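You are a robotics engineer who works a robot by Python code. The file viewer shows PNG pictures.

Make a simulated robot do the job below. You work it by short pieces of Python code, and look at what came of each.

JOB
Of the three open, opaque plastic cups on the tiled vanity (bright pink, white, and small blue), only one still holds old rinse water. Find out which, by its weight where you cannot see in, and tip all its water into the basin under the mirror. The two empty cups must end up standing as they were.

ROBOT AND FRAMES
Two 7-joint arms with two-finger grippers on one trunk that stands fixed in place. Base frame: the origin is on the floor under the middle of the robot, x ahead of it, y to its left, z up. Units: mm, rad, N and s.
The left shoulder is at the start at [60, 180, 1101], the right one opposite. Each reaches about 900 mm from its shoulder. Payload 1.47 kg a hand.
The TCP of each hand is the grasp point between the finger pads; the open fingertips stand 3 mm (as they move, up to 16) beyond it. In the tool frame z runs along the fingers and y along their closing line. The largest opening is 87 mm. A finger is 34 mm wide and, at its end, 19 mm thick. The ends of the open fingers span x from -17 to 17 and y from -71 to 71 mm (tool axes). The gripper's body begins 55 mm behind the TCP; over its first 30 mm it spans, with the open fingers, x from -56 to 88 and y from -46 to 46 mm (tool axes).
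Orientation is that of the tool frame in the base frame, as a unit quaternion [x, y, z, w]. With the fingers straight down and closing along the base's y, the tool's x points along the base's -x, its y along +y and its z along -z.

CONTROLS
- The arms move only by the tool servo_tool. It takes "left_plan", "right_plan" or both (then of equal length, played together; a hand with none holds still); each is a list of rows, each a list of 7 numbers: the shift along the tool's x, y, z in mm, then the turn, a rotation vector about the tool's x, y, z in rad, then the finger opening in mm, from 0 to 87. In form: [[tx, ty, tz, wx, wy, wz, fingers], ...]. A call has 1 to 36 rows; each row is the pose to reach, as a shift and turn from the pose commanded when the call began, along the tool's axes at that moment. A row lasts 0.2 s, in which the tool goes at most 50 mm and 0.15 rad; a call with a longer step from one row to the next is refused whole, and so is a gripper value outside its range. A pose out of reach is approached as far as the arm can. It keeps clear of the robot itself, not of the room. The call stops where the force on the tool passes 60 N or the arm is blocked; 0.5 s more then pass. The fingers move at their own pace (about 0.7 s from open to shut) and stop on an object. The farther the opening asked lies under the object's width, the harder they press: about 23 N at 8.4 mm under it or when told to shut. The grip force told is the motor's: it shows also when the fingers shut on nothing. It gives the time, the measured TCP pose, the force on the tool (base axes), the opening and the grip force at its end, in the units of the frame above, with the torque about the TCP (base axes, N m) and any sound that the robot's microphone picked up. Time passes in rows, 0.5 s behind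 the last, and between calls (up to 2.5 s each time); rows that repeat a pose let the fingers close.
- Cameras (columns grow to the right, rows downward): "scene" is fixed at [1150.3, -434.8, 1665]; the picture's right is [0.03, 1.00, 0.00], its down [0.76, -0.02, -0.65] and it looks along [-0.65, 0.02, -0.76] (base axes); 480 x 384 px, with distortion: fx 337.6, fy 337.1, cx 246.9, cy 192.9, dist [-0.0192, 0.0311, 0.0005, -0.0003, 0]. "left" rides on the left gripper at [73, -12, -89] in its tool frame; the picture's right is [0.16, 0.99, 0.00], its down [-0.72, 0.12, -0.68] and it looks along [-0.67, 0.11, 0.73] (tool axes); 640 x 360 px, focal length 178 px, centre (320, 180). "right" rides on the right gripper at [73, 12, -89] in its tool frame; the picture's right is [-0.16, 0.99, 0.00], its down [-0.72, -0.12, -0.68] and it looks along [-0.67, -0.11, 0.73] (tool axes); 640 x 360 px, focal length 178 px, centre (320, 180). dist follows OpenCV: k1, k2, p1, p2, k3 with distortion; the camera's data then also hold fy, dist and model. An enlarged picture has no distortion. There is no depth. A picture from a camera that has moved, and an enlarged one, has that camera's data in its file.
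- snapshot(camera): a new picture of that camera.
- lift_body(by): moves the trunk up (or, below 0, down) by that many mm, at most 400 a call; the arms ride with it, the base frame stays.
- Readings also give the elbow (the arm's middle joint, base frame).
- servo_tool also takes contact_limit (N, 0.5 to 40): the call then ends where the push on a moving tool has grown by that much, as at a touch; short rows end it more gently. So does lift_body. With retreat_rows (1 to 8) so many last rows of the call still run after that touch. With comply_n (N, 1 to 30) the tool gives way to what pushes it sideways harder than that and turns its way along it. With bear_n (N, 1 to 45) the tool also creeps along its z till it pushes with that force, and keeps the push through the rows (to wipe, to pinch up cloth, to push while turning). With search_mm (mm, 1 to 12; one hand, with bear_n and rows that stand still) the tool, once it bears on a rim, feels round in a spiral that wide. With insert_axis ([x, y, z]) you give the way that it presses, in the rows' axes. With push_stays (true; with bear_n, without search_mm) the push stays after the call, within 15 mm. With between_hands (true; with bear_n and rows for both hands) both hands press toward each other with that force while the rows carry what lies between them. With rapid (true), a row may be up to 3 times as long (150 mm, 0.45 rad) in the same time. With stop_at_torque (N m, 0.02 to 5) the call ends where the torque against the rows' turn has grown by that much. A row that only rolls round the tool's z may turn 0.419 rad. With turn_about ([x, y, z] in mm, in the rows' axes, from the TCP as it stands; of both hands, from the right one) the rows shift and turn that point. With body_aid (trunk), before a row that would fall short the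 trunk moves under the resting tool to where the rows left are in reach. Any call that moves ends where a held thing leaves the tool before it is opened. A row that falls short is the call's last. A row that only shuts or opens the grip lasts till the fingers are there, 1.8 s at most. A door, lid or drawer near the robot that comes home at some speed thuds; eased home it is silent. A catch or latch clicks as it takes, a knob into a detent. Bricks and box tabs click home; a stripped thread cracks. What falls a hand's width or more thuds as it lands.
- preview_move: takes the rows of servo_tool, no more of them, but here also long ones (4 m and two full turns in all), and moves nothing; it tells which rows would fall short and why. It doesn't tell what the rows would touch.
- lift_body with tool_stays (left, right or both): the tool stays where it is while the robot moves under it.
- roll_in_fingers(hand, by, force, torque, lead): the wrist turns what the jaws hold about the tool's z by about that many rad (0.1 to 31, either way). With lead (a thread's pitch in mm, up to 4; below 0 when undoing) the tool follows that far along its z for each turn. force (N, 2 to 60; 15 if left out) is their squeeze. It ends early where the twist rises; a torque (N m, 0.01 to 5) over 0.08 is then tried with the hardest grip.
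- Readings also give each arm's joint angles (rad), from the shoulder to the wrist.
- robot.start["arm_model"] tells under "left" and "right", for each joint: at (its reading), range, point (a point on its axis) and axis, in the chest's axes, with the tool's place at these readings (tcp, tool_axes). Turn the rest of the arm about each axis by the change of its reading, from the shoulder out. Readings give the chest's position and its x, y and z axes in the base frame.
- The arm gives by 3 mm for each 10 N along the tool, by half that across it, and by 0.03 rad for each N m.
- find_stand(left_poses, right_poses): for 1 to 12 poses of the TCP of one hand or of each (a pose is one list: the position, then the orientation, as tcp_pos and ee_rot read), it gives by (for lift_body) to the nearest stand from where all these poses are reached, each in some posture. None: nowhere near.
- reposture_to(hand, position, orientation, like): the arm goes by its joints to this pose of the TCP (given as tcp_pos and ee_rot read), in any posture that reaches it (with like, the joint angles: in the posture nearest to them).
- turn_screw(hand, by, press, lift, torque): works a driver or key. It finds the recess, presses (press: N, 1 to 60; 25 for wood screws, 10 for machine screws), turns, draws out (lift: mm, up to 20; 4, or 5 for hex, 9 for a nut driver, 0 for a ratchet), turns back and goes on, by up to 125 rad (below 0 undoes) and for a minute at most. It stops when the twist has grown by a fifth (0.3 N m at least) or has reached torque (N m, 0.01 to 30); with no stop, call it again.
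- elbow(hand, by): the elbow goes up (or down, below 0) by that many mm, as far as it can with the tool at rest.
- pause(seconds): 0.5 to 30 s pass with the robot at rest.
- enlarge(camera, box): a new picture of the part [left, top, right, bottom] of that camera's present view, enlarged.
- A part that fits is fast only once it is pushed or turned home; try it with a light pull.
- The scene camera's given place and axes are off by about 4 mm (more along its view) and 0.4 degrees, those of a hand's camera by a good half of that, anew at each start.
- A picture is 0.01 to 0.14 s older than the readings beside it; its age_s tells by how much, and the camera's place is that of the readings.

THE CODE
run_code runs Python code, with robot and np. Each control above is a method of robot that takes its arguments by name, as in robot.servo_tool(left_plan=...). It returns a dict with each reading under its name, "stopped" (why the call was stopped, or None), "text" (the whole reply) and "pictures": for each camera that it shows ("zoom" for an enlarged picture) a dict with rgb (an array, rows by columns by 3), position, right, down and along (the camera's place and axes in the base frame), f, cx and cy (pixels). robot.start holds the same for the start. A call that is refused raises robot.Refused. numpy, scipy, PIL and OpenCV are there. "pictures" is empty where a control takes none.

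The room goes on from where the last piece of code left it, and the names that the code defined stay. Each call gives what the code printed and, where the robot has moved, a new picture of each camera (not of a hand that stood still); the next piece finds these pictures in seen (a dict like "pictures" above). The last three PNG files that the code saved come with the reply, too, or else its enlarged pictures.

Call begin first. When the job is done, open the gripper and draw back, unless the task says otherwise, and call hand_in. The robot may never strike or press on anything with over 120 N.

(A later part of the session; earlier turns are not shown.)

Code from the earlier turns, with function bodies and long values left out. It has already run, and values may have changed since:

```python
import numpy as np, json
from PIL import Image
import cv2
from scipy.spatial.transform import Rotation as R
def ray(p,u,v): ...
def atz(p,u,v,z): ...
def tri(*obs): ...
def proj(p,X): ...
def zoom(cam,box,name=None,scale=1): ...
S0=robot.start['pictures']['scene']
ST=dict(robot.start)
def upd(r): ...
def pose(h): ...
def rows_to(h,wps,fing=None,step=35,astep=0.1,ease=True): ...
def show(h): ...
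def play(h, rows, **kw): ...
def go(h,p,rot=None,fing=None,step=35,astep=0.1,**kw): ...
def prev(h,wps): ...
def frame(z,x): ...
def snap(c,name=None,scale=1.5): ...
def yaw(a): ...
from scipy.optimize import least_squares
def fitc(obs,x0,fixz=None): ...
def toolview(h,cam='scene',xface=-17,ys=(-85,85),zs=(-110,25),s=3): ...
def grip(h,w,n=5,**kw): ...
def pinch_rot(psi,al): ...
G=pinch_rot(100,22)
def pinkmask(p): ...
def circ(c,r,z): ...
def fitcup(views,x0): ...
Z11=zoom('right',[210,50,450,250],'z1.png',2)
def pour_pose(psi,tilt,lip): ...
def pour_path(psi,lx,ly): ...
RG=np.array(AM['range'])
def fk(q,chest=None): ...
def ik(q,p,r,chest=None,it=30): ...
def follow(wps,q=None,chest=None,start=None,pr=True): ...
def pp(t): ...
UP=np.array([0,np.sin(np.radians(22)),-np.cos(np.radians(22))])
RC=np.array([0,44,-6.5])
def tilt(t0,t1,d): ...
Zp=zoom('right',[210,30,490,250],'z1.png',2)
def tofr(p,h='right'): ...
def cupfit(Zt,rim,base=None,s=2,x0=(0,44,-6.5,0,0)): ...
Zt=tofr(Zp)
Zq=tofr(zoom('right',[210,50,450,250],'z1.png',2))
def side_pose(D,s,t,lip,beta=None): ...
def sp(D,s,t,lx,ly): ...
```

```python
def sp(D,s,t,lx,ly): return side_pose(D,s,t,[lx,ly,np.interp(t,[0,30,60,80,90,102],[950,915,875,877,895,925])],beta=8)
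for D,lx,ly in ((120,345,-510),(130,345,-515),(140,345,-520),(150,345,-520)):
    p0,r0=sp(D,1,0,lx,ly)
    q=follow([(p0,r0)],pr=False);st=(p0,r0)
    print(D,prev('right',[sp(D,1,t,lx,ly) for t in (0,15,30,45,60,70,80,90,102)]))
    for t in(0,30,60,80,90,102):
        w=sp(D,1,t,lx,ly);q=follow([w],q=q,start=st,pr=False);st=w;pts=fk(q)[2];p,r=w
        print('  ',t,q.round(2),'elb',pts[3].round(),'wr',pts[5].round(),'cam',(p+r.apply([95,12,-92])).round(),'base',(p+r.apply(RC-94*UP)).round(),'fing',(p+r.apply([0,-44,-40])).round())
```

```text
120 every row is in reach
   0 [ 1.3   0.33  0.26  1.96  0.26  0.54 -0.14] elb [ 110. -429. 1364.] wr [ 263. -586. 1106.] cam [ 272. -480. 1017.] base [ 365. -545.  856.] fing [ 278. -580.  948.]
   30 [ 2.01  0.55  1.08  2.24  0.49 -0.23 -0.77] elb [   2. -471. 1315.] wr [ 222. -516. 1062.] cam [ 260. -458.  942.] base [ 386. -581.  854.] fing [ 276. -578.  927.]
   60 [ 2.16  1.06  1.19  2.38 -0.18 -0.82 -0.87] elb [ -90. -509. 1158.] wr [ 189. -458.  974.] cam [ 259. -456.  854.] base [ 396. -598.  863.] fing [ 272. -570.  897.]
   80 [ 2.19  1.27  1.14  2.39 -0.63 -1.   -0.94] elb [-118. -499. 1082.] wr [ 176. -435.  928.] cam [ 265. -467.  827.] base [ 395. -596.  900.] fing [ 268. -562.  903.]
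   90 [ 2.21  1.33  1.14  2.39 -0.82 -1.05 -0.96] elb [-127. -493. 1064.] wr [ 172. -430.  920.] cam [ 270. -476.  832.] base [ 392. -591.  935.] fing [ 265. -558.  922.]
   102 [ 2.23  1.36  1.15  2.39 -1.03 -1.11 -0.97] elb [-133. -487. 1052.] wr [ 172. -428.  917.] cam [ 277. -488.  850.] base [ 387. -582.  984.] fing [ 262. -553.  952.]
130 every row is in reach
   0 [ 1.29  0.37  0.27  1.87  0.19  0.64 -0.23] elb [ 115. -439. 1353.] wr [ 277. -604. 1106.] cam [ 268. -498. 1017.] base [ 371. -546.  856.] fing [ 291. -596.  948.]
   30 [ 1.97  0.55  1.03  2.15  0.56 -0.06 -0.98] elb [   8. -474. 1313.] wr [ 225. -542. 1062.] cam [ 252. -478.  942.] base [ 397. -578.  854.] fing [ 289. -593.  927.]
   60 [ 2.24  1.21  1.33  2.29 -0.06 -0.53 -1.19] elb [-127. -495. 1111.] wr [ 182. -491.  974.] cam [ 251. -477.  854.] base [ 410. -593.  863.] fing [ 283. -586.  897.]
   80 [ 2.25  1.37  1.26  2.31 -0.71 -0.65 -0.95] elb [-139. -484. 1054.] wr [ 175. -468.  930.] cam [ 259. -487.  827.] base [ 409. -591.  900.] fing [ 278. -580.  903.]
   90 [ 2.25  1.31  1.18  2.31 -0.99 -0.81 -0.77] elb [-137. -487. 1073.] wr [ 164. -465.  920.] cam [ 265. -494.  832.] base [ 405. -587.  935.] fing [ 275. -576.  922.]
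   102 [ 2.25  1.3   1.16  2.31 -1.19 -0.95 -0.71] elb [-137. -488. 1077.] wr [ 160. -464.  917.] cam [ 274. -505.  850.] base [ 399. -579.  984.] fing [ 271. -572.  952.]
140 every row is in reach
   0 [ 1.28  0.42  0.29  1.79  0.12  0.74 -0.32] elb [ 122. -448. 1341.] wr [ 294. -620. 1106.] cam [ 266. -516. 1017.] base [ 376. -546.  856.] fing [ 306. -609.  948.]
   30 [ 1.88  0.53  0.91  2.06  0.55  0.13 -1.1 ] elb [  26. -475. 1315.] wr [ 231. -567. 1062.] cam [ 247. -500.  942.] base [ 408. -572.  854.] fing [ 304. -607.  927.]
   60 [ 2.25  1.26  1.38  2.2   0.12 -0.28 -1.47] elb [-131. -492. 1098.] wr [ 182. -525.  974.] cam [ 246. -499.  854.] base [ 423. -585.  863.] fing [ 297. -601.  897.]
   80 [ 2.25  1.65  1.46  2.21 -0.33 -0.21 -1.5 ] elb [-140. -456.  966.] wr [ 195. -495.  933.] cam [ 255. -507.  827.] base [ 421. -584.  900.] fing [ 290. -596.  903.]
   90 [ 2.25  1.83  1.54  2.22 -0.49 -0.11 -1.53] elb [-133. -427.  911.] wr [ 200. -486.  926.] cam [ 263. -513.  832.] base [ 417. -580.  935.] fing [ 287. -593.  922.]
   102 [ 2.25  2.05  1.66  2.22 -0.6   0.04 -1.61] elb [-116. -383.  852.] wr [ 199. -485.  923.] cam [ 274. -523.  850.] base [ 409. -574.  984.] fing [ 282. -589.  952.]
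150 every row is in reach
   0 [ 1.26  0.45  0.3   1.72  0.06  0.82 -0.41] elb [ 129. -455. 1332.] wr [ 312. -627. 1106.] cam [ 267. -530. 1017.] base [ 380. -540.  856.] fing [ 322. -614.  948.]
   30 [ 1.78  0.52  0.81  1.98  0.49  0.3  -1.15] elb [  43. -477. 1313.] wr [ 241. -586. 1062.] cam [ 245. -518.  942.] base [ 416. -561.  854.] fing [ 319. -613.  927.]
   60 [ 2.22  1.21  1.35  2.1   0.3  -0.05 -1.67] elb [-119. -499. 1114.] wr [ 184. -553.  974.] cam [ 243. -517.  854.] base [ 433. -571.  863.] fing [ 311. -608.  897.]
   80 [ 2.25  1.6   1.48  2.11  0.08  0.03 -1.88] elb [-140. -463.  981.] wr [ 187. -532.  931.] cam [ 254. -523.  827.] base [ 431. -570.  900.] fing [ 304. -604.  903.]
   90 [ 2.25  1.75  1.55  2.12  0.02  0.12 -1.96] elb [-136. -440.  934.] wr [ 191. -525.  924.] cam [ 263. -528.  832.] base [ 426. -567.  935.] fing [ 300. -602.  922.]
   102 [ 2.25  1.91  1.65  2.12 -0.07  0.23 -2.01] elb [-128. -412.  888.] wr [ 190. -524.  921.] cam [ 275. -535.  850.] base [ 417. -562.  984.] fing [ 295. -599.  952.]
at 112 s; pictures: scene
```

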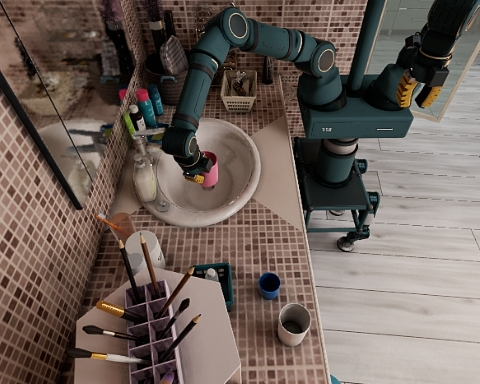

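```python
def pp(t): return sp(140,1,t,385,-525)
go('right',[430,-550,990],step=15)
p0,r0=pp(0)
go('right',p0+[10,20,60],r0,step=15,astep=0.08)
print(prev('right',[pp(t) for t in (0,15,30,45,60,70,80,90,102)]))
go('right',p0,r0,step=12)
Za=zoom('right',[210,50,450,250])
r=tilt(0,30,1.5)
Zb=zoom('right',[210,50,450,250])
def edges_over(a,b,name):
    m=pinkedge(a);im=b['rgb'].copy();im[m>0]=(0,255,0)
    Image.fromarray(im).resize((1280,720),Image.LANCZOS).save(name)
def pinkedge(a):
    m=np.zeros(a['rgb'].shape[:2],np.uint8);cv2.polylines(m,[pinkmask(a).astype(np.int32)],True,1,1);return m
edges_over(Z11,Zb,'z1.png')
a=zoom('scene',[110,40,290,230],'z2.png',2)
```

```text
right t 114.1 pos [429.3, -551.4, 990.9] rot [-0.548, 0.815, 0.159, -0.107] F [0.1, -0.3, -2.9] T [-0.03, -0.06, -0.01] w 0.1 g 20.2 
  q [0.979, 0.632, 0.487, 1.344, -0.627, 1.485, -1.525] elb [209.0, -452.9, 1291.6] chest [29.9, -0.7, 1102.4] stop None
right t 122.5 pos [396.8, -557.0, 987.3] rot [0.399, 0.897, 0.173, 0.078] F [-0.4, 0.5, -1.4] T [-0.06, 0.09, 0.0] w 0.1 g 20.8 
  q [1.15, 0.353, 0.283, 1.717, 0.091, 0.841, -0.159] elb [136.5, -420.5, 1361.3] chest [29.7, -0.5, 1102.0] stop None
every row is in reach
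right t 124.6 pos [385.7, -577.2, 929.2] rot [0.399, 0.897, 0.173, 0.078] F [0.3, 0.3, -3.3] T [-0.06, 0.08, -0.03] w 0.1 g 20.5 
  q [1.185, 0.475, 0.26, 1.684, 0.091, 0.766, -0.237] elb [144.4, -454.9, 1326.9] chest [29.7, -0.4, 1102.0] stop None
right t 129.0 pos [392.1, -580.9, 911.8] rot [0.338, 0.88, 0.098, 0.318] F [0.1, 0.3, -1.3] T [-0.02, 0.08, -0.01] w 0.1 g 20.2 
  q [1.71, 0.548, 0.819, 1.977, 0.377, 0.124, -0.853] elb [56.3, -480.9, 1309.2] chest [29.7, -0.5, 1102.0] stop None
at 129 s; pictures: scene, right, z1.png, z2.png
```

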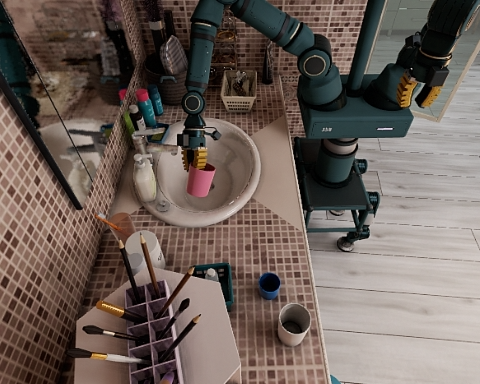

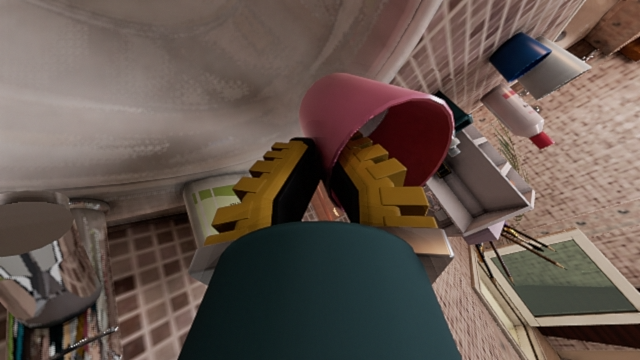

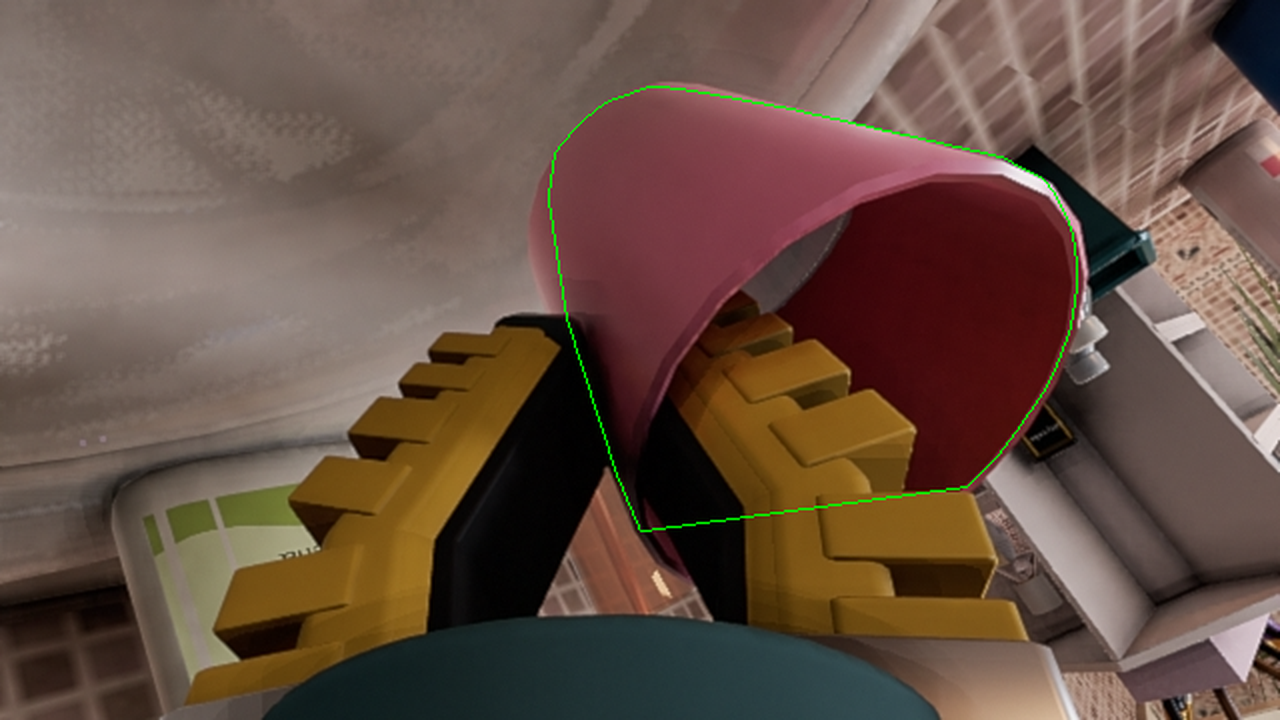

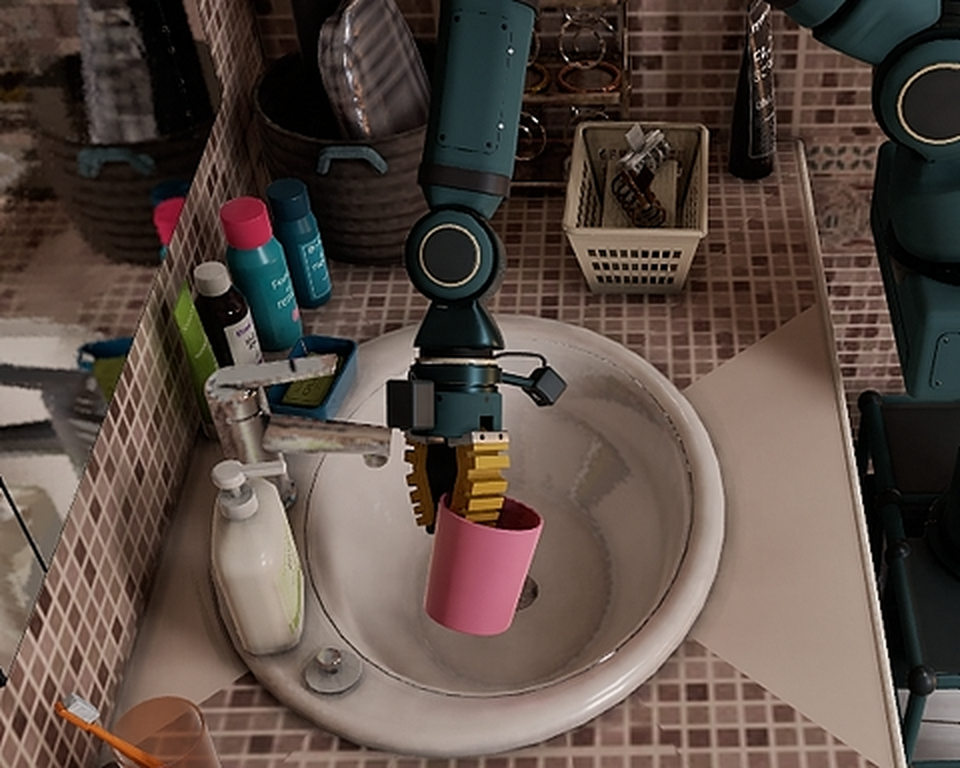

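```python
r=upd(robot.elbow(hand='right',by=60));show('right')
follow([pp(t) for t in (40,52,60,70,80,90,102)])
print(prev('right',[pp(t) for t in (45,60,70,80,90,102)]))
print('rack base',atz(S0,218,86,811).round(),'basket',atz(S0,238,112,811).round(),'grey',atz(S0,175,105,811).round())
```

```text
right t 130.9 pos [392.6, -580.7, 911.7] rot [0.34, 0.88, 0.098, 0.317] F [-0.1, -0.6, -1.8] T [-0.03, 0.11, 0.01] w 0.1 g 19.9 
  q [1.192, 0.417, 0.155, 1.976, 1.333, 0.363, -1.655] elb [132.0, -445.7, 1342.9] chest [31.0, -0.3, 1101.0] stop None
[ 1.33  0.45  0.28  2.05  1.87  0.43 -2.32] 0.0 elb [ 117. -459. 1331.] wr [ 252. -557. 1037.]
[ 1.33  0.51  0.23  2.11  2.15  0.69 -2.71] 0.0 elb [ 120. -473. 1313.] wr [ 232. -540. 1001.]
[ 1.34  0.57  0.21  2.13  2.21  0.87 -2.87] 0.0 elb [ 120. -485. 1294.] wr [ 221. -530.  974.]
[ 1.37  0.63  0.21  2.15  2.22  1.08 -3.  ] 0.0 elb [ 117. -496. 1277.] wr [ 209. -520.  952.]
[ 1.16  0.68 -0.06  2.15  2.25  1.4  -3.  ] 0.01 elb [ 162. -492. 1264.] wr [ 200. -513.  928.]
[ 0.98  0.72 -0.29  2.15  2.3   1.69 -3.  ] 0.006 elb [ 202. -480. 1256.] wr [ 195. -509.  920.]
[ 0.83  0.77 -0.47  2.15  2.38  1.98 -3.  ] 0.001 elb [ 237. -464. 1249.] wr [ 194. -507.  917.]
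every row is in reach
rack base [-239. -531.  811.] basket [ -37. -441.  811.] grey [ -95. -712.  811.]
at 131 s; pictures: scene
```

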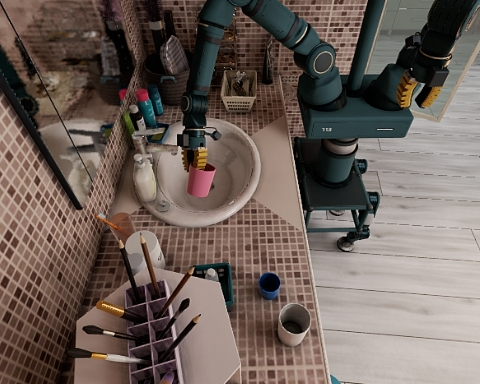

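```python
r=upd(robot.elbow(hand='right',by=-38));show('right')
follow([pp(t) for t in (36,42,48)])
r=tilt(30,42,1.5)
```

```text
right t 132.8 pos [392.1, -580.9, 912.1] rot [0.339, 0.879, 0.098, 0.32] F [-0.1, -0.4, -1.7] T [-0.03, 0.07, -0.02] w 0.1 g 20.3 
  q [1.696, 0.534, 0.794, 1.979, 0.522, 0.134, -0.99] elb [60.4, -479.3, 1309.4] chest [29.7, -0.1, 1100.6] stop None
[ 1.86  0.65  1.    2.02  0.49 -0.   -1.1 ] 0.0 elb [  23. -497. 1280.] wr [ 260. -563. 1048.]
[ 1.97  0.79  1.14  2.06  0.41 -0.12 -1.17] 0.0 elb [ -13. -510. 1241.] wr [ 249. -553. 1031.]
[ 2.04  0.93  1.23  2.09  0.3  -0.22 -1.23] 0.0 elb [ -44. -517. 1197.] wr [ 239. -545. 1014.]
right t 134.7 pos [393.0, -580.8, 905.4] rot [0.307, 0.856, 0.064, 0.412] F [-0.4, 0.6, -2.5] T [-0.01, 0.07, -0.01] w 0.1 g 19.4 
  q [1.965, 0.789, 1.138, 2.063, 0.387, -0.127, -1.152] elb [-12.3, -507.3, 1242.0] chest [29.7, -0.1, 1100.6] stop None
at 135 s; pictures: scene, right
```

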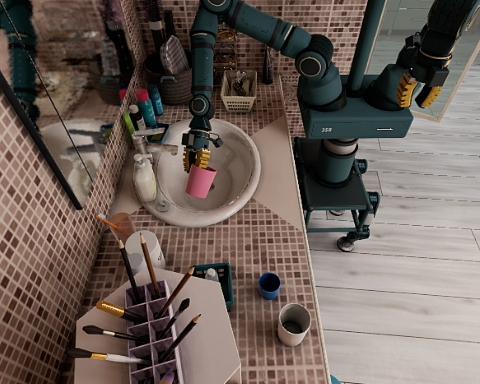

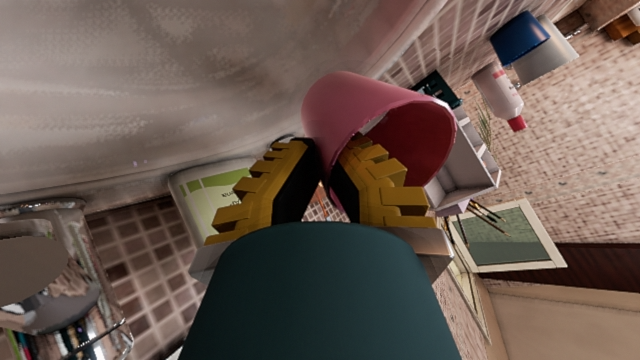

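```python
r=upd(robot.elbow(hand='right',by=70));show('right')
follow([pp(t) for t in (52,60,70,80,90,102)])
Zc=zoom('right',[210,50,450,250]);edges_over(Zb,Zc,'z1.png')
```

```text
right t 137.8 pos [392.7, -580.1, 905.7] rot [0.307, 0.856, 0.064, 0.412] F [1.1, -0.2, -2.6] T [-0.05, 0.1, 0.02] w 0.1 g 19.7 
  q [1.62, 0.529, 0.632, 2.063, -1.112, -0.319, 0.555] elb [73.7, -481.9, 1309.5] chest [30.1, 1.3, 1101.6] stop None
[ 1.57  0.57  0.53  2.11 -0.95 -0.57  0.3 ] 0.0 elb [  78. -487. 1297.] wr [ 232. -540. 1001.]
[ 1.58  0.63  0.5   2.13 -0.92 -0.75  0.15] 0.0 elb [  76. -498. 1278.] wr [ 221. -530.  974.]
[ 1.6   0.68  0.49  2.14 -0.93 -0.95  0.03] 0.0 elb [  69. -508. 1260.] wr [ 209. -520.  952.]
[ 1.63  0.75  0.5   2.14 -0.99 -1.13 -0.07] 0.0 elb [  62. -518. 1237.] wr [ 200. -513.  928.]
[ 1.66  0.78  0.51  2.15 -1.05 -1.28 -0.15] 0.0 elb [  55. -522. 1227.] wr [ 195. -509.  920.]
[ 1.68  0.8   0.54  2.15 -1.13 -1.45 -0.23] 0.0 elb [  48. -524. 1221.] wr [ 194. -507.  917.]
at 138 s; pictures: scene, z1.png
```

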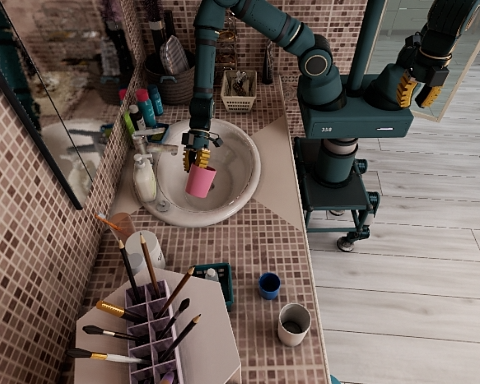

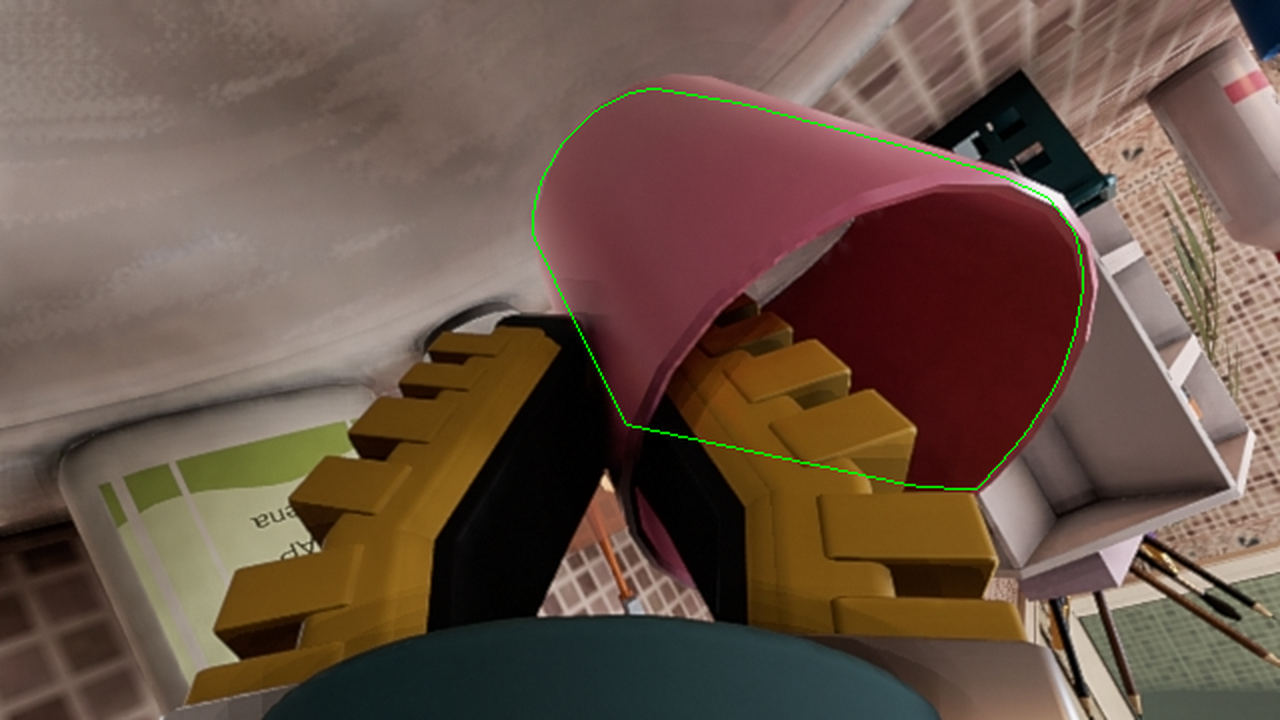

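```python
r=tilt(42,58,1.0)
Zd=zoom('right',[210,50,450,250]);edges_over(Zc,Zd,'z1.png')
a=zoom('scene',[130,100,280,230],'z2.png',2)
```

```text
right t 142.3 pos [389.6, -579.3, 894.6] rot [0.263, 0.81, 0.023, 0.524] F [-0.7, -0.1, -1.4] T [-0.06, 0.11, -0.03] w 0.1 g 20.8 
  q [1.581, 0.609, 0.511, 2.124, -0.915, -0.7, 0.185] elb [74.9, -497.0, 1284.0] chest [29.9, 1.2, 1101.6] stop None
at 143 s; pictures: scene, right, z1.png, z2.png
```

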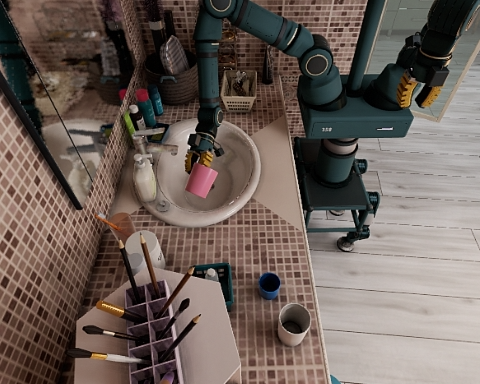

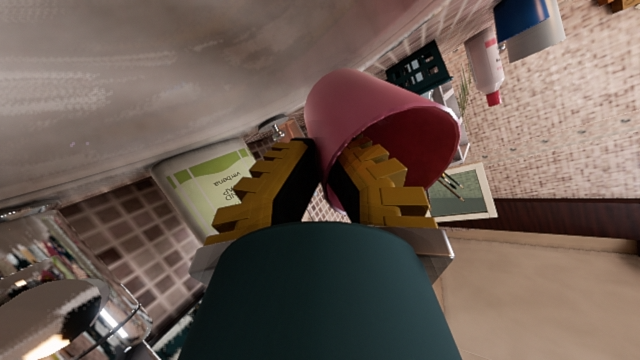

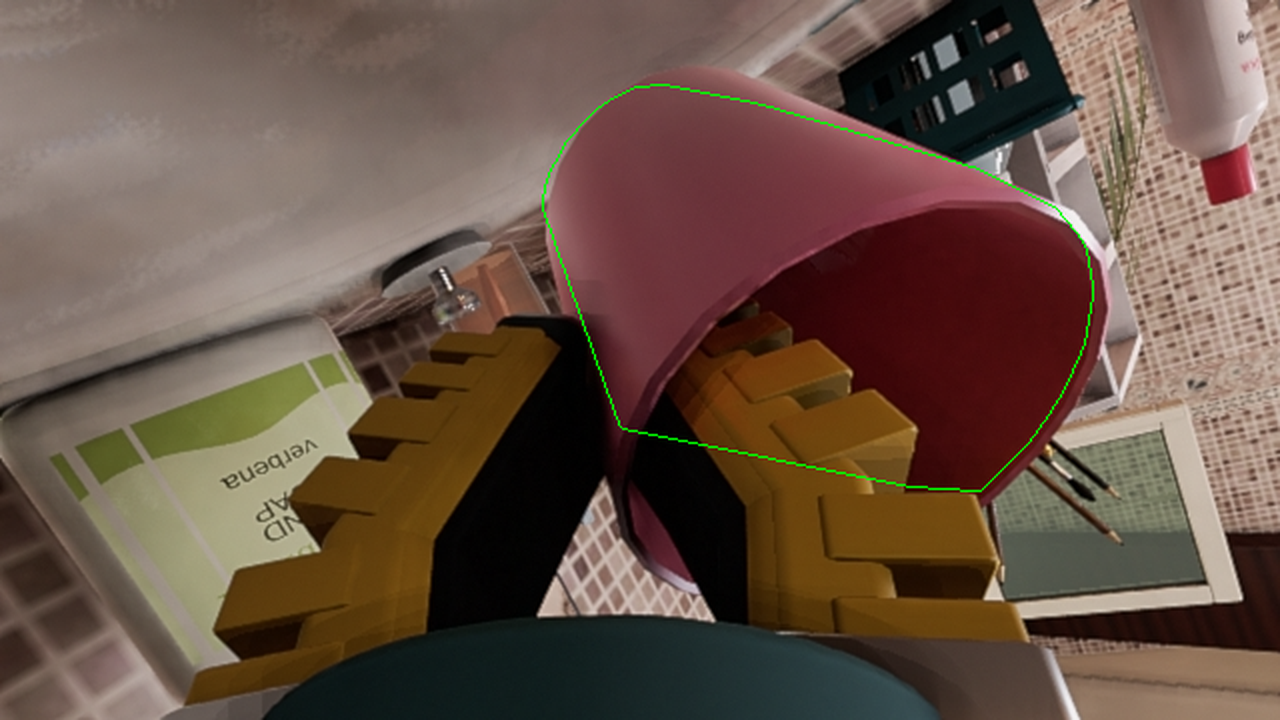

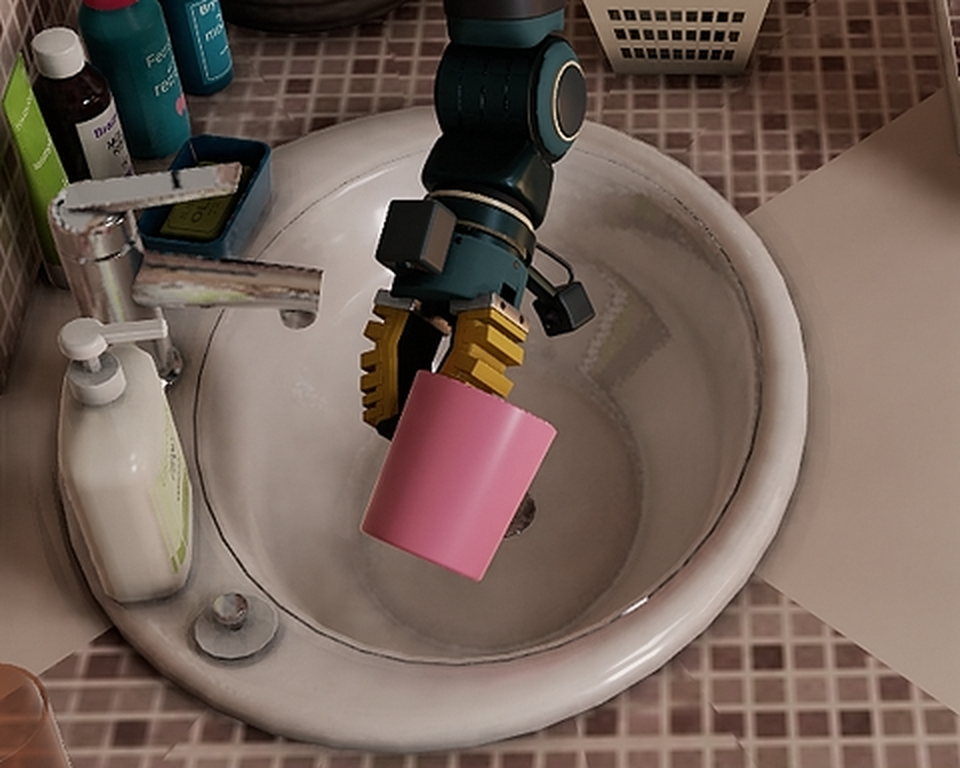

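```python
res=cupfit(tofr(Zd),[(612,480),(625,425),(680,345),(760,265),(860,212),(950,187),(1030,195),(1085,232),(1110,290),(1100,355),(1060,430),(990,503),(630,550),(680,590)],[(545,215),(560,150),(610,100),(660,72),(700,65)])
print(res);print('tilt',np.degrees(np.arccos(pose('right')[1].apply(res[3])[2])))
r=tilt(58,76,0.6)
upd(robot.pause(seconds=3));show('right')
Ze=zoom('right',[210,50,450,250]);edges_over(Zd,Ze,'z1.png')
a=zoom('scene',[130,100,280,230],'z2.png',2)
```

```text
(array([  1. ,  41.7, -13.6]), array([-8.8,  2.9]), np.float64(3.7), array([-0.04758486,  0.22916304, -0.97222424]))
tilt 56.70330274476301
right t 149.5 pos [384.5, -573.9, 906.2] rot [0.203, 0.738, -0.031, 0.643] F [-0.5, 0.1, -1.1] T [-0.02, 0.05, 0.01] w 0.1 g 20.1 
  q [1.62, 0.721, 0.497, 2.15, -0.955, -1.063, -0.042] elb [65.9, -517.9, 1245.1] chest [29.8, 1.2, 1101.7] stop None
right t 152.6 pos [384.7, -573.9, 906.4] rot [0.202, 0.738, -0.03, 0.643] F [-0.6, -0.7, -1.2] T [0.0, 0.06, 0.0] w 0.1 g 20.1 
  q [1.62, 0.721, 0.497, 2.15, -0.955, -1.063, -0.04] elb [66.7, -516.8, 1249.6] chest [29.9, 1.2, 1101.7] stop None
at 154 s; pictures: scene, right, z1.png, z2.png
```

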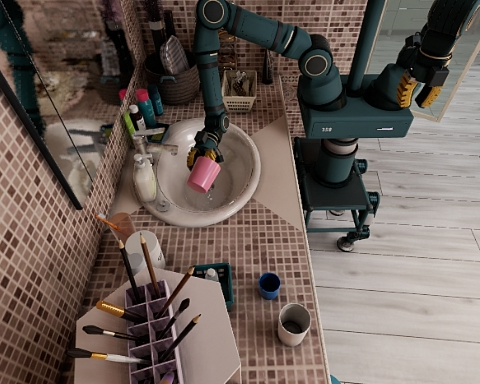

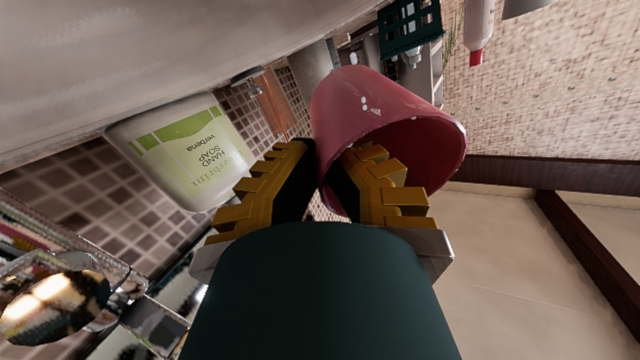

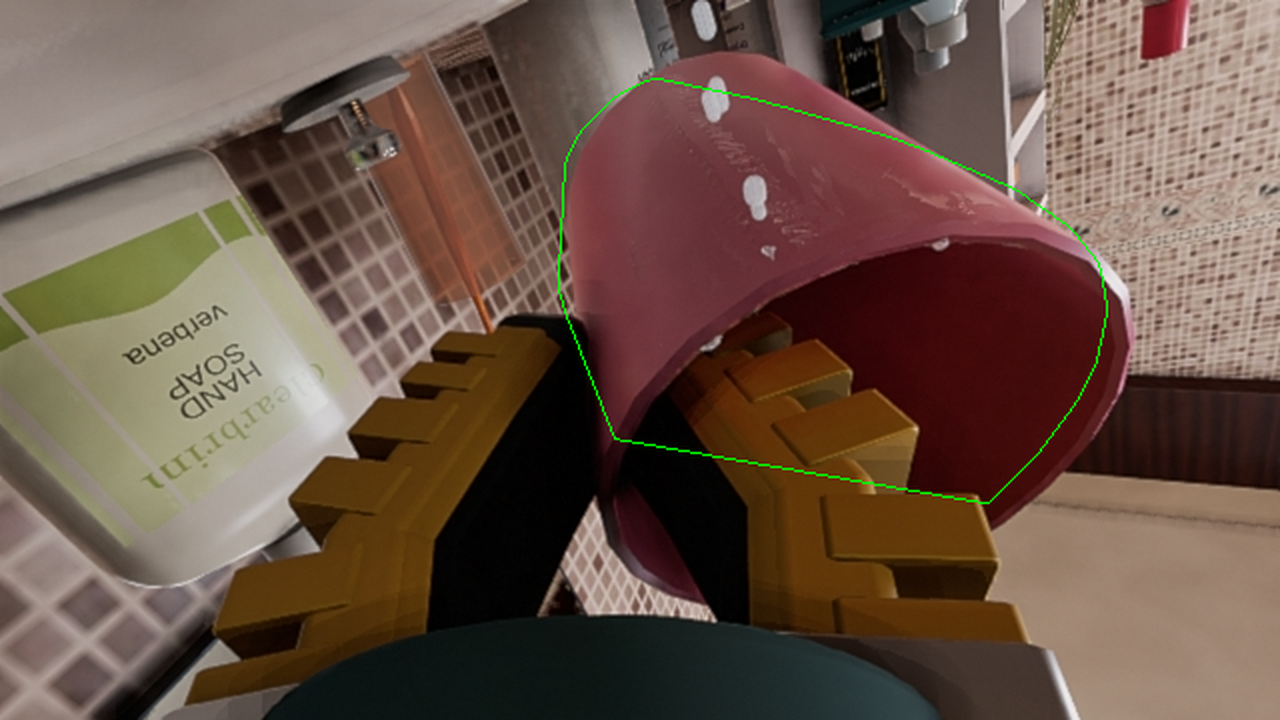

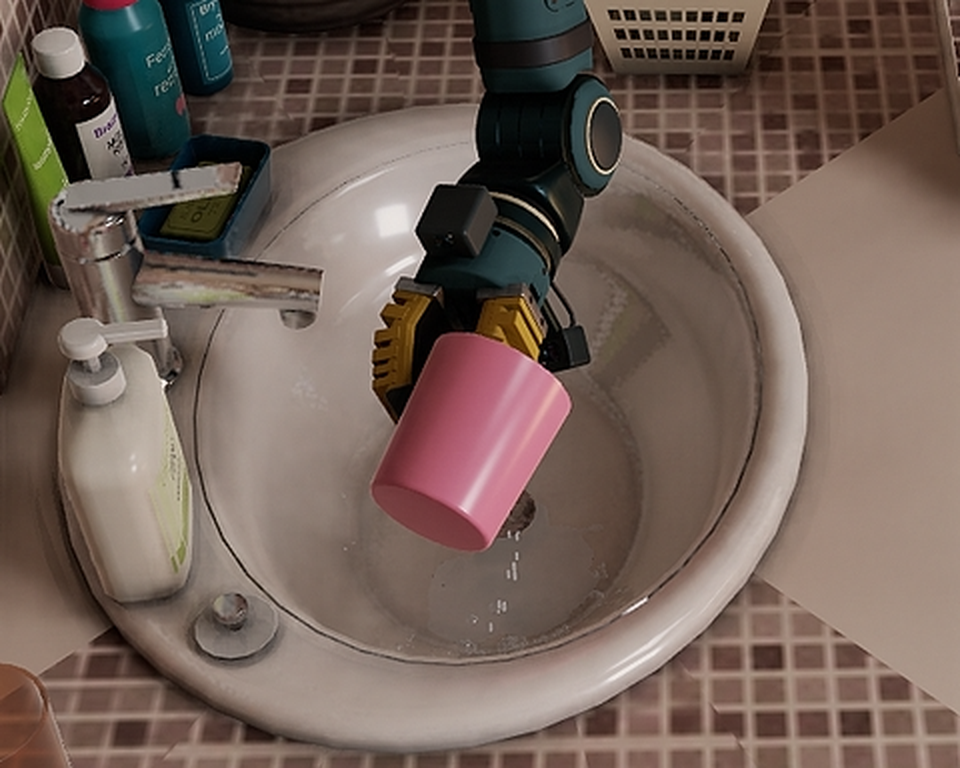

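```python
r=tilt(76,90,0.6)
r=tilt(90,102,0.8)
upd(robot.pause(seconds=5));show('right')
Zf=zoom('right',[210,50,490,250],'z1.png',2)
a=zoom('scene',[130,90,280,230],'z2.png',2)
```

```text
right t 161.3 pos [377.8, -569.2, 930.2] rot [0.154, 0.671, -0.069, 0.722] F [-0.8, -0.3, -1.2] T [0.0, 0.05, 0.02] w 0.1 g 20.0 
  q [1.651, 0.777, 0.51, 2.154, -1.038, -1.288, -0.154] elb [54.1, -522.2, 1229.2] chest [29.8, 1.2, 1101.7] stop None
right t 164.8 pos [371.4, -563.0, 964.4] rot [0.111, 0.605, -0.104, 0.782] F [0.5, -0.2, -0.1] T [-0.04, 0.01, -0.01] w 0.1 g 20.3 
  q [1.672, 0.794, 0.532, 2.154, -1.117, -1.461, -0.237] elb [51.7, -522.9, 1220.1] chest [29.8, 1.3, 1101.7] stop None
right t 169.8 pos [371.4, -563.0, 964.1] rot [0.111, 0.605, -0.104, 0.782] F [0.6, 0.5, -0.4] T [-0.04, 0.03, -0.01] w 0.1 g 19.6 
  q [1.672, 0.794, 0.531, 2.154, -1.117, -1.461, -0.237] elb [51.7, -522.9, 1220.1] chest [29.8, 1.3, 1101.7] stop None
at 170 s; pictures: scene, right, z1.png, z2.png
```

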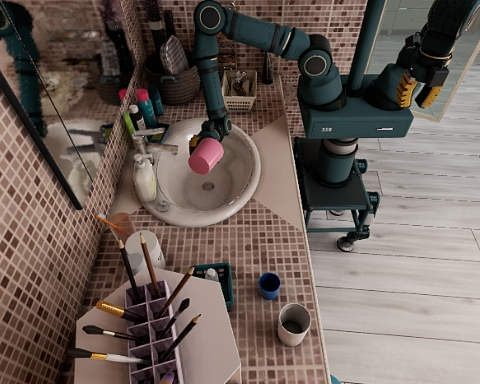

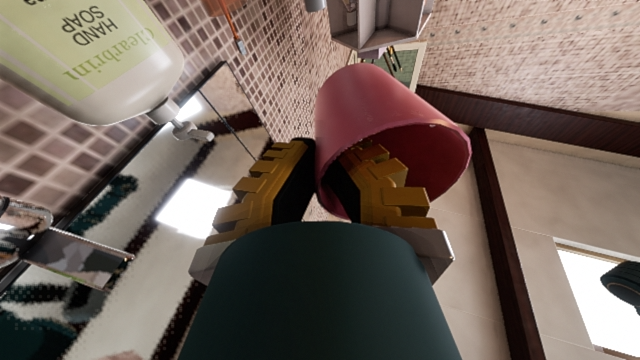

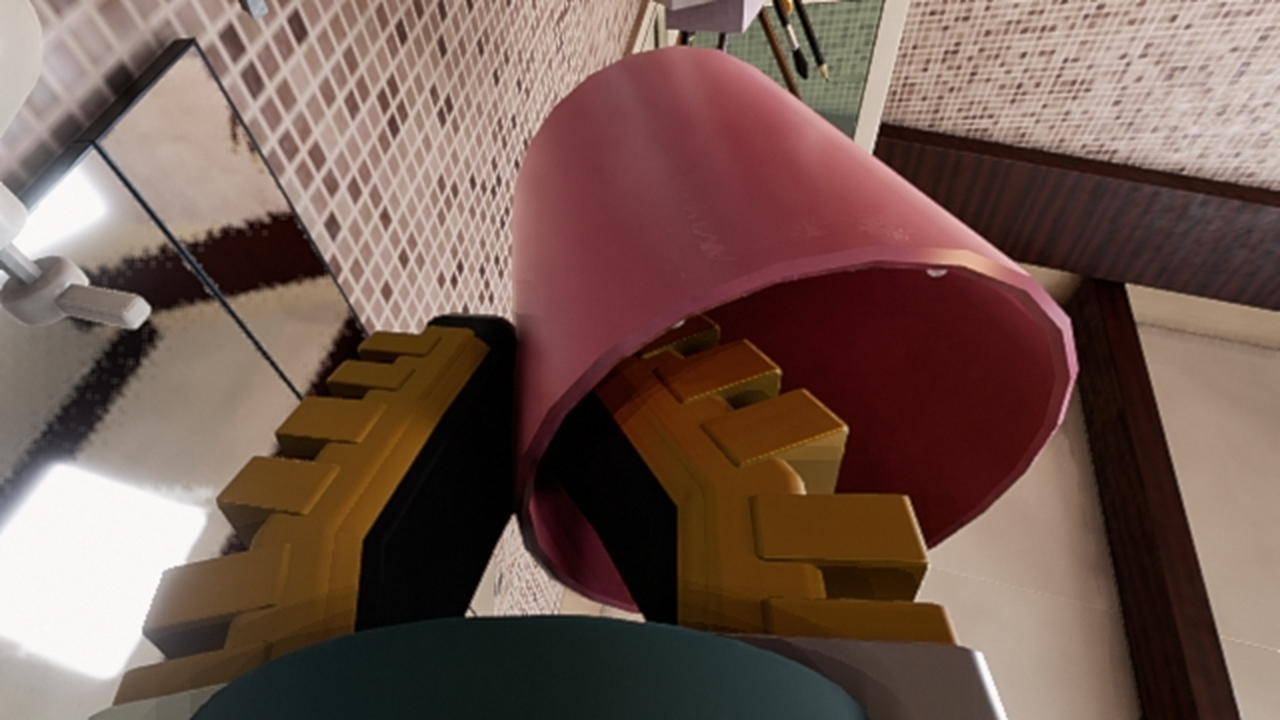

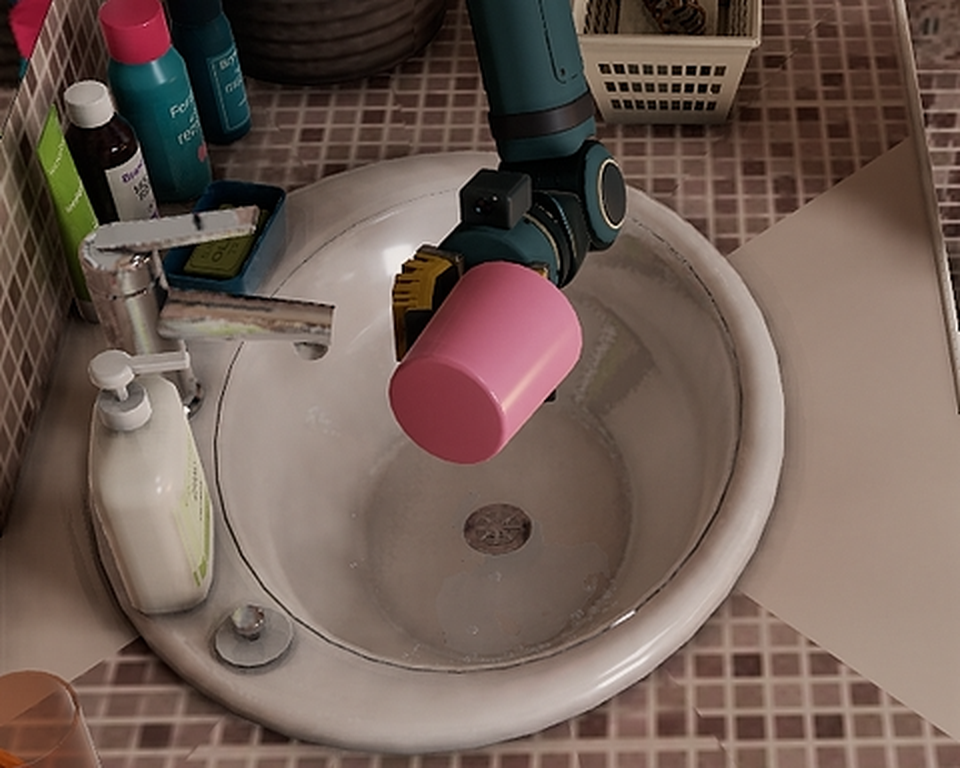

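```python
def pp(t): return side_pose(140,1,t,[np.interp(t,[102,118],[385,378]),-525,np.interp(t,[0,30,60,80,90,102,118],[950,915,875,877,895,925,966])],beta=8)
follow([pp(110),pp(118)]);print(prev('right',[pp(110),pp(118)]))
r=tilt(102,118,1.0)
upd(robot.pause(seconds=10));show('right')
Zg=zoom('right',[210,50,490,250],'z1.png',2)
a=zoom('scene',[130,90,280,230],'z2.png',2)
```

```text
[ 1.69  0.81  0.55  2.14 -1.19 -1.56 -0.28] 0.0 elb [  45. -525. 1219.] wr [ 193. -509.  915.]
[ 1.7   0.81  0.56  2.13 -1.25 -1.66 -0.33] 0.0 elb [  41. -525. 1216.] wr [ 193. -513.  915.]
every row is in reach
right t 173.4 pos [356.1, -557.5, 1007.1] rot [0.05, 0.505, -0.143, 0.85] F [-0.2, 0.4, -0.4] T [-0.03, 0.04, 0.03] w 0.1 g 19.8 
  q [1.7, 0.813, 0.56, 2.133, -1.246, -1.674, -0.332] elb [42.8, -526.5, 1215.5] chest [29.9, 1.1, 1101.6] stop None
right t 183.4 pos [356.2, -557.5, 1007.1] rot [0.049, 0.505, -0.142, 0.85] F [0.5, 0.8, -1.7] T [-0.02, 0.02, -0.03] w 0.1 g 19.8 
  q [1.7, 0.813, 0.56, 2.131, -1.246, -1.672, -0.332] elb [42.8, -526.5, 1215.5] chest [29.8, 1.3, 1101.7] stop None
at 183 s; pictures: scene, right, z1.png, z2.png
```

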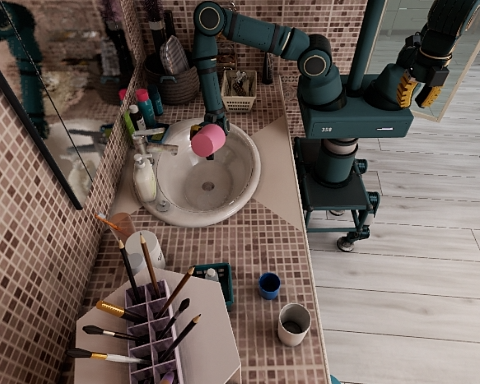

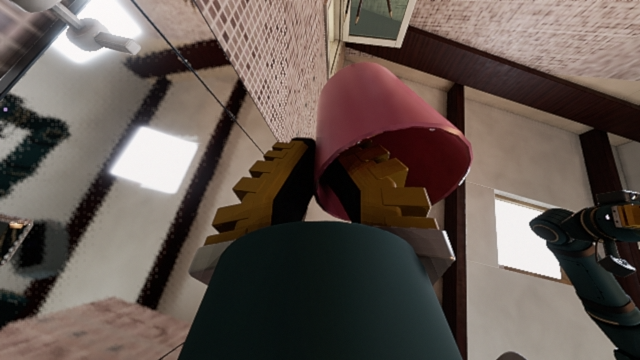

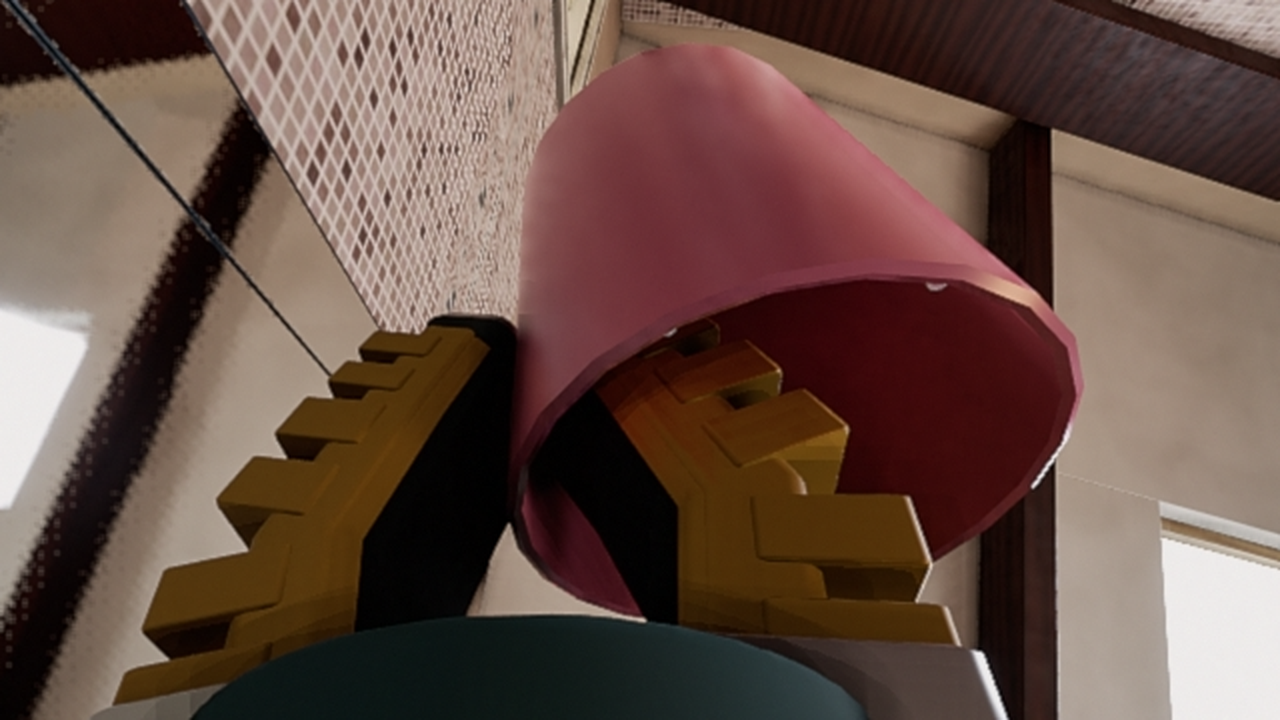

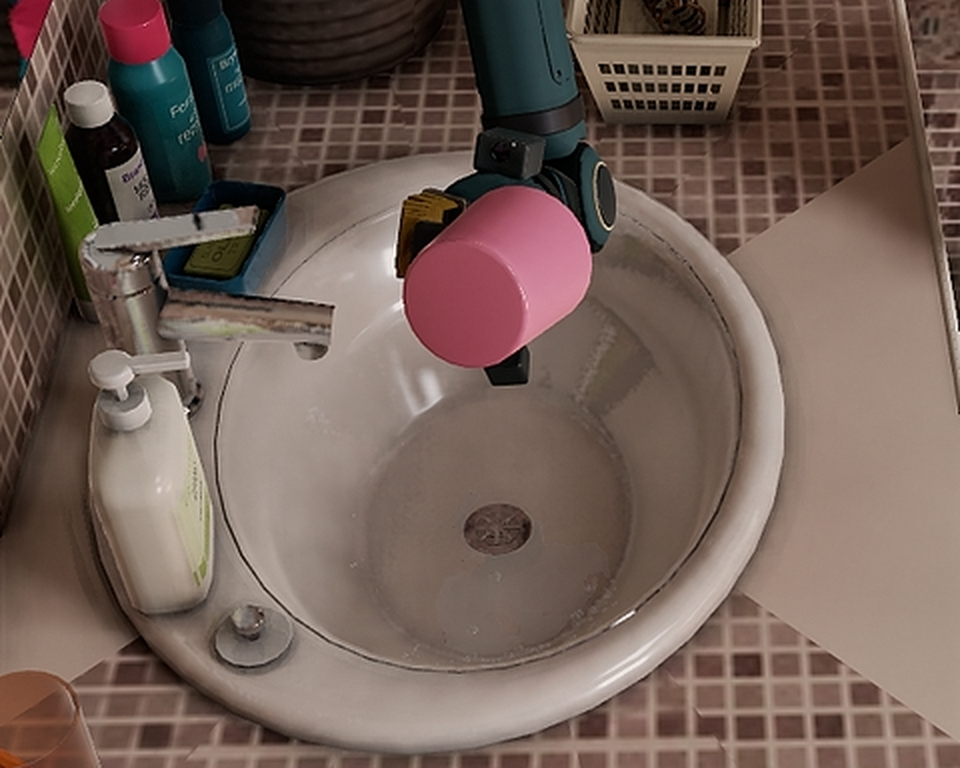

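```python
r=tilt(118,42,2.5)
r=upd(robot.elbow(hand='right',by=1242-ST['right_elbow'][2]));show('right')
follow([pp(t) for t in (36,30,15,0)])
```

```text
right t 190.0 pos [391.7, -581.3, 905.8] rot [0.308, 0.856, 0.065, 0.41] F [0.8, 0.4, -0.3] T [0.0, 0.04, 0.01] w 0.1 g 19.8 
  q [1.6, 0.518, 0.604, 2.063, -1.134, -0.33, 0.588] elb [75.3, -479.3, 1312.0] chest [29.9, 1.5, 1101.2] stop None
right t 192.1 pos [391.7, -581.5, 905.8] rot [0.308, 0.856, 0.065, 0.411] F [0.1, -0.9, -2.0] T [0.01, -0.01, 0.0] w 0.1 g 19.4 
  q [1.955, 0.768, 1.117, 2.063, 0.234, -0.115, -0.983] elb [-5.9, -507.7, 1247.5] chest [30.2, -0.8, 1100.0] stop None
[ 1.86  0.65  1.    2.03  0.32 -0.   -0.93] 0.0 elb [  23. -497. 1280.] wr [ 260. -563. 1048.]
[ 1.72  0.55  0.83  1.98  0.38  0.12 -0.85] 0.0 elb [  56. -482. 1307.] wr [ 271. -572. 1062.]
[ 1.33  0.44  0.38  1.85  0.29  0.45 -0.54] 0.0 elb [ 119. -455. 1335.] wr [ 302. -598. 1089.]
[ 1.14  0.47  0.21  1.69  0.13  0.77 -0.27] 0.0 elb [ 148. -451. 1330.] wr [ 334. -625. 1106.]
at 192 s; pictures: scene, right
```

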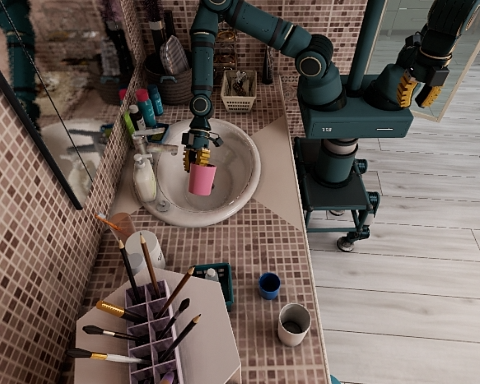

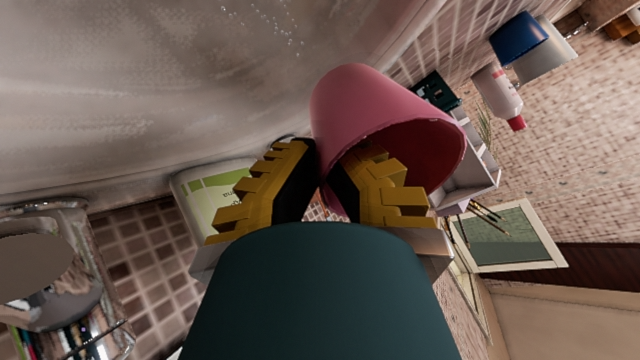

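```python
r=tilt(42,0,2.5)
go('right',[440,-530,1020],pinch_rot(180,22),step=18,astep=0.08)
go('right',[490,-540,1030],G,step=18,astep=0.08)
Fs=[]
for i in range(8):
    upd(robot.pause(seconds=2));Fs.append(ST['right_ft_force']+ST['right_wrist_torque'])
print(np.mean(Fs,0).round(2),np.std(Fs,0).round(2))
Zh=zoom('right',[210,40,490,250],'z1.png',2)
Sh=zoom('scene',[150,120,240,210],'z2.png',2)
```

```text
right t 195.8 pos [387.3, -578.0, 928.0] rot [0.401, 0.896, 0.173, 0.078] F [0.5, -0.7, -0.9] T [-0.03, 0.07, -0.01] w 0.1 g 19.8 
  q [1.145, 0.468, 0.209, 1.688, 0.127, 0.766, -0.262] elb [146.9, -450.2, 1329.9] chest [30.9, 0.6, 1101.6] stop None
right t 198.8 pos [440.4, -529.9, 1022.0] rot [0.693, 0.695, 0.134, 0.135] F [0.2, -0.1, -0.5] T [-0.03, 0.05, 0.0] w 0.1 g 20.0 
  q [0.77, 0.222, 0.005, 1.869, 0.052, 0.538, 0.698] elb [144.0, -376.5, 1397.8] chest [30.7, 0.7, 1101.6] stop None
right t 204.7 pos [490.2, -541.1, 1030.4] rot [0.978, 0.086, 0.016, 0.19] F [-0.4, -0.6, -1.3] T [0.03, 0.0, 0.02] w 0.1 g 20.2 
  q [0.005, 0.438, -0.67, 1.693, -0.473, 0.674, 2.702] elb [242.7, -310.9, 1391.7] chest [30.7, 0.5, 1101.7] stop None
[ 0.1   0.29 -0.94  0.04  0.02 -0.  ] [0.41 0.21 0.42 0.02 0.02 0.01]
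at 221 s; pictures: scene, right, z1.png, z2.png
```

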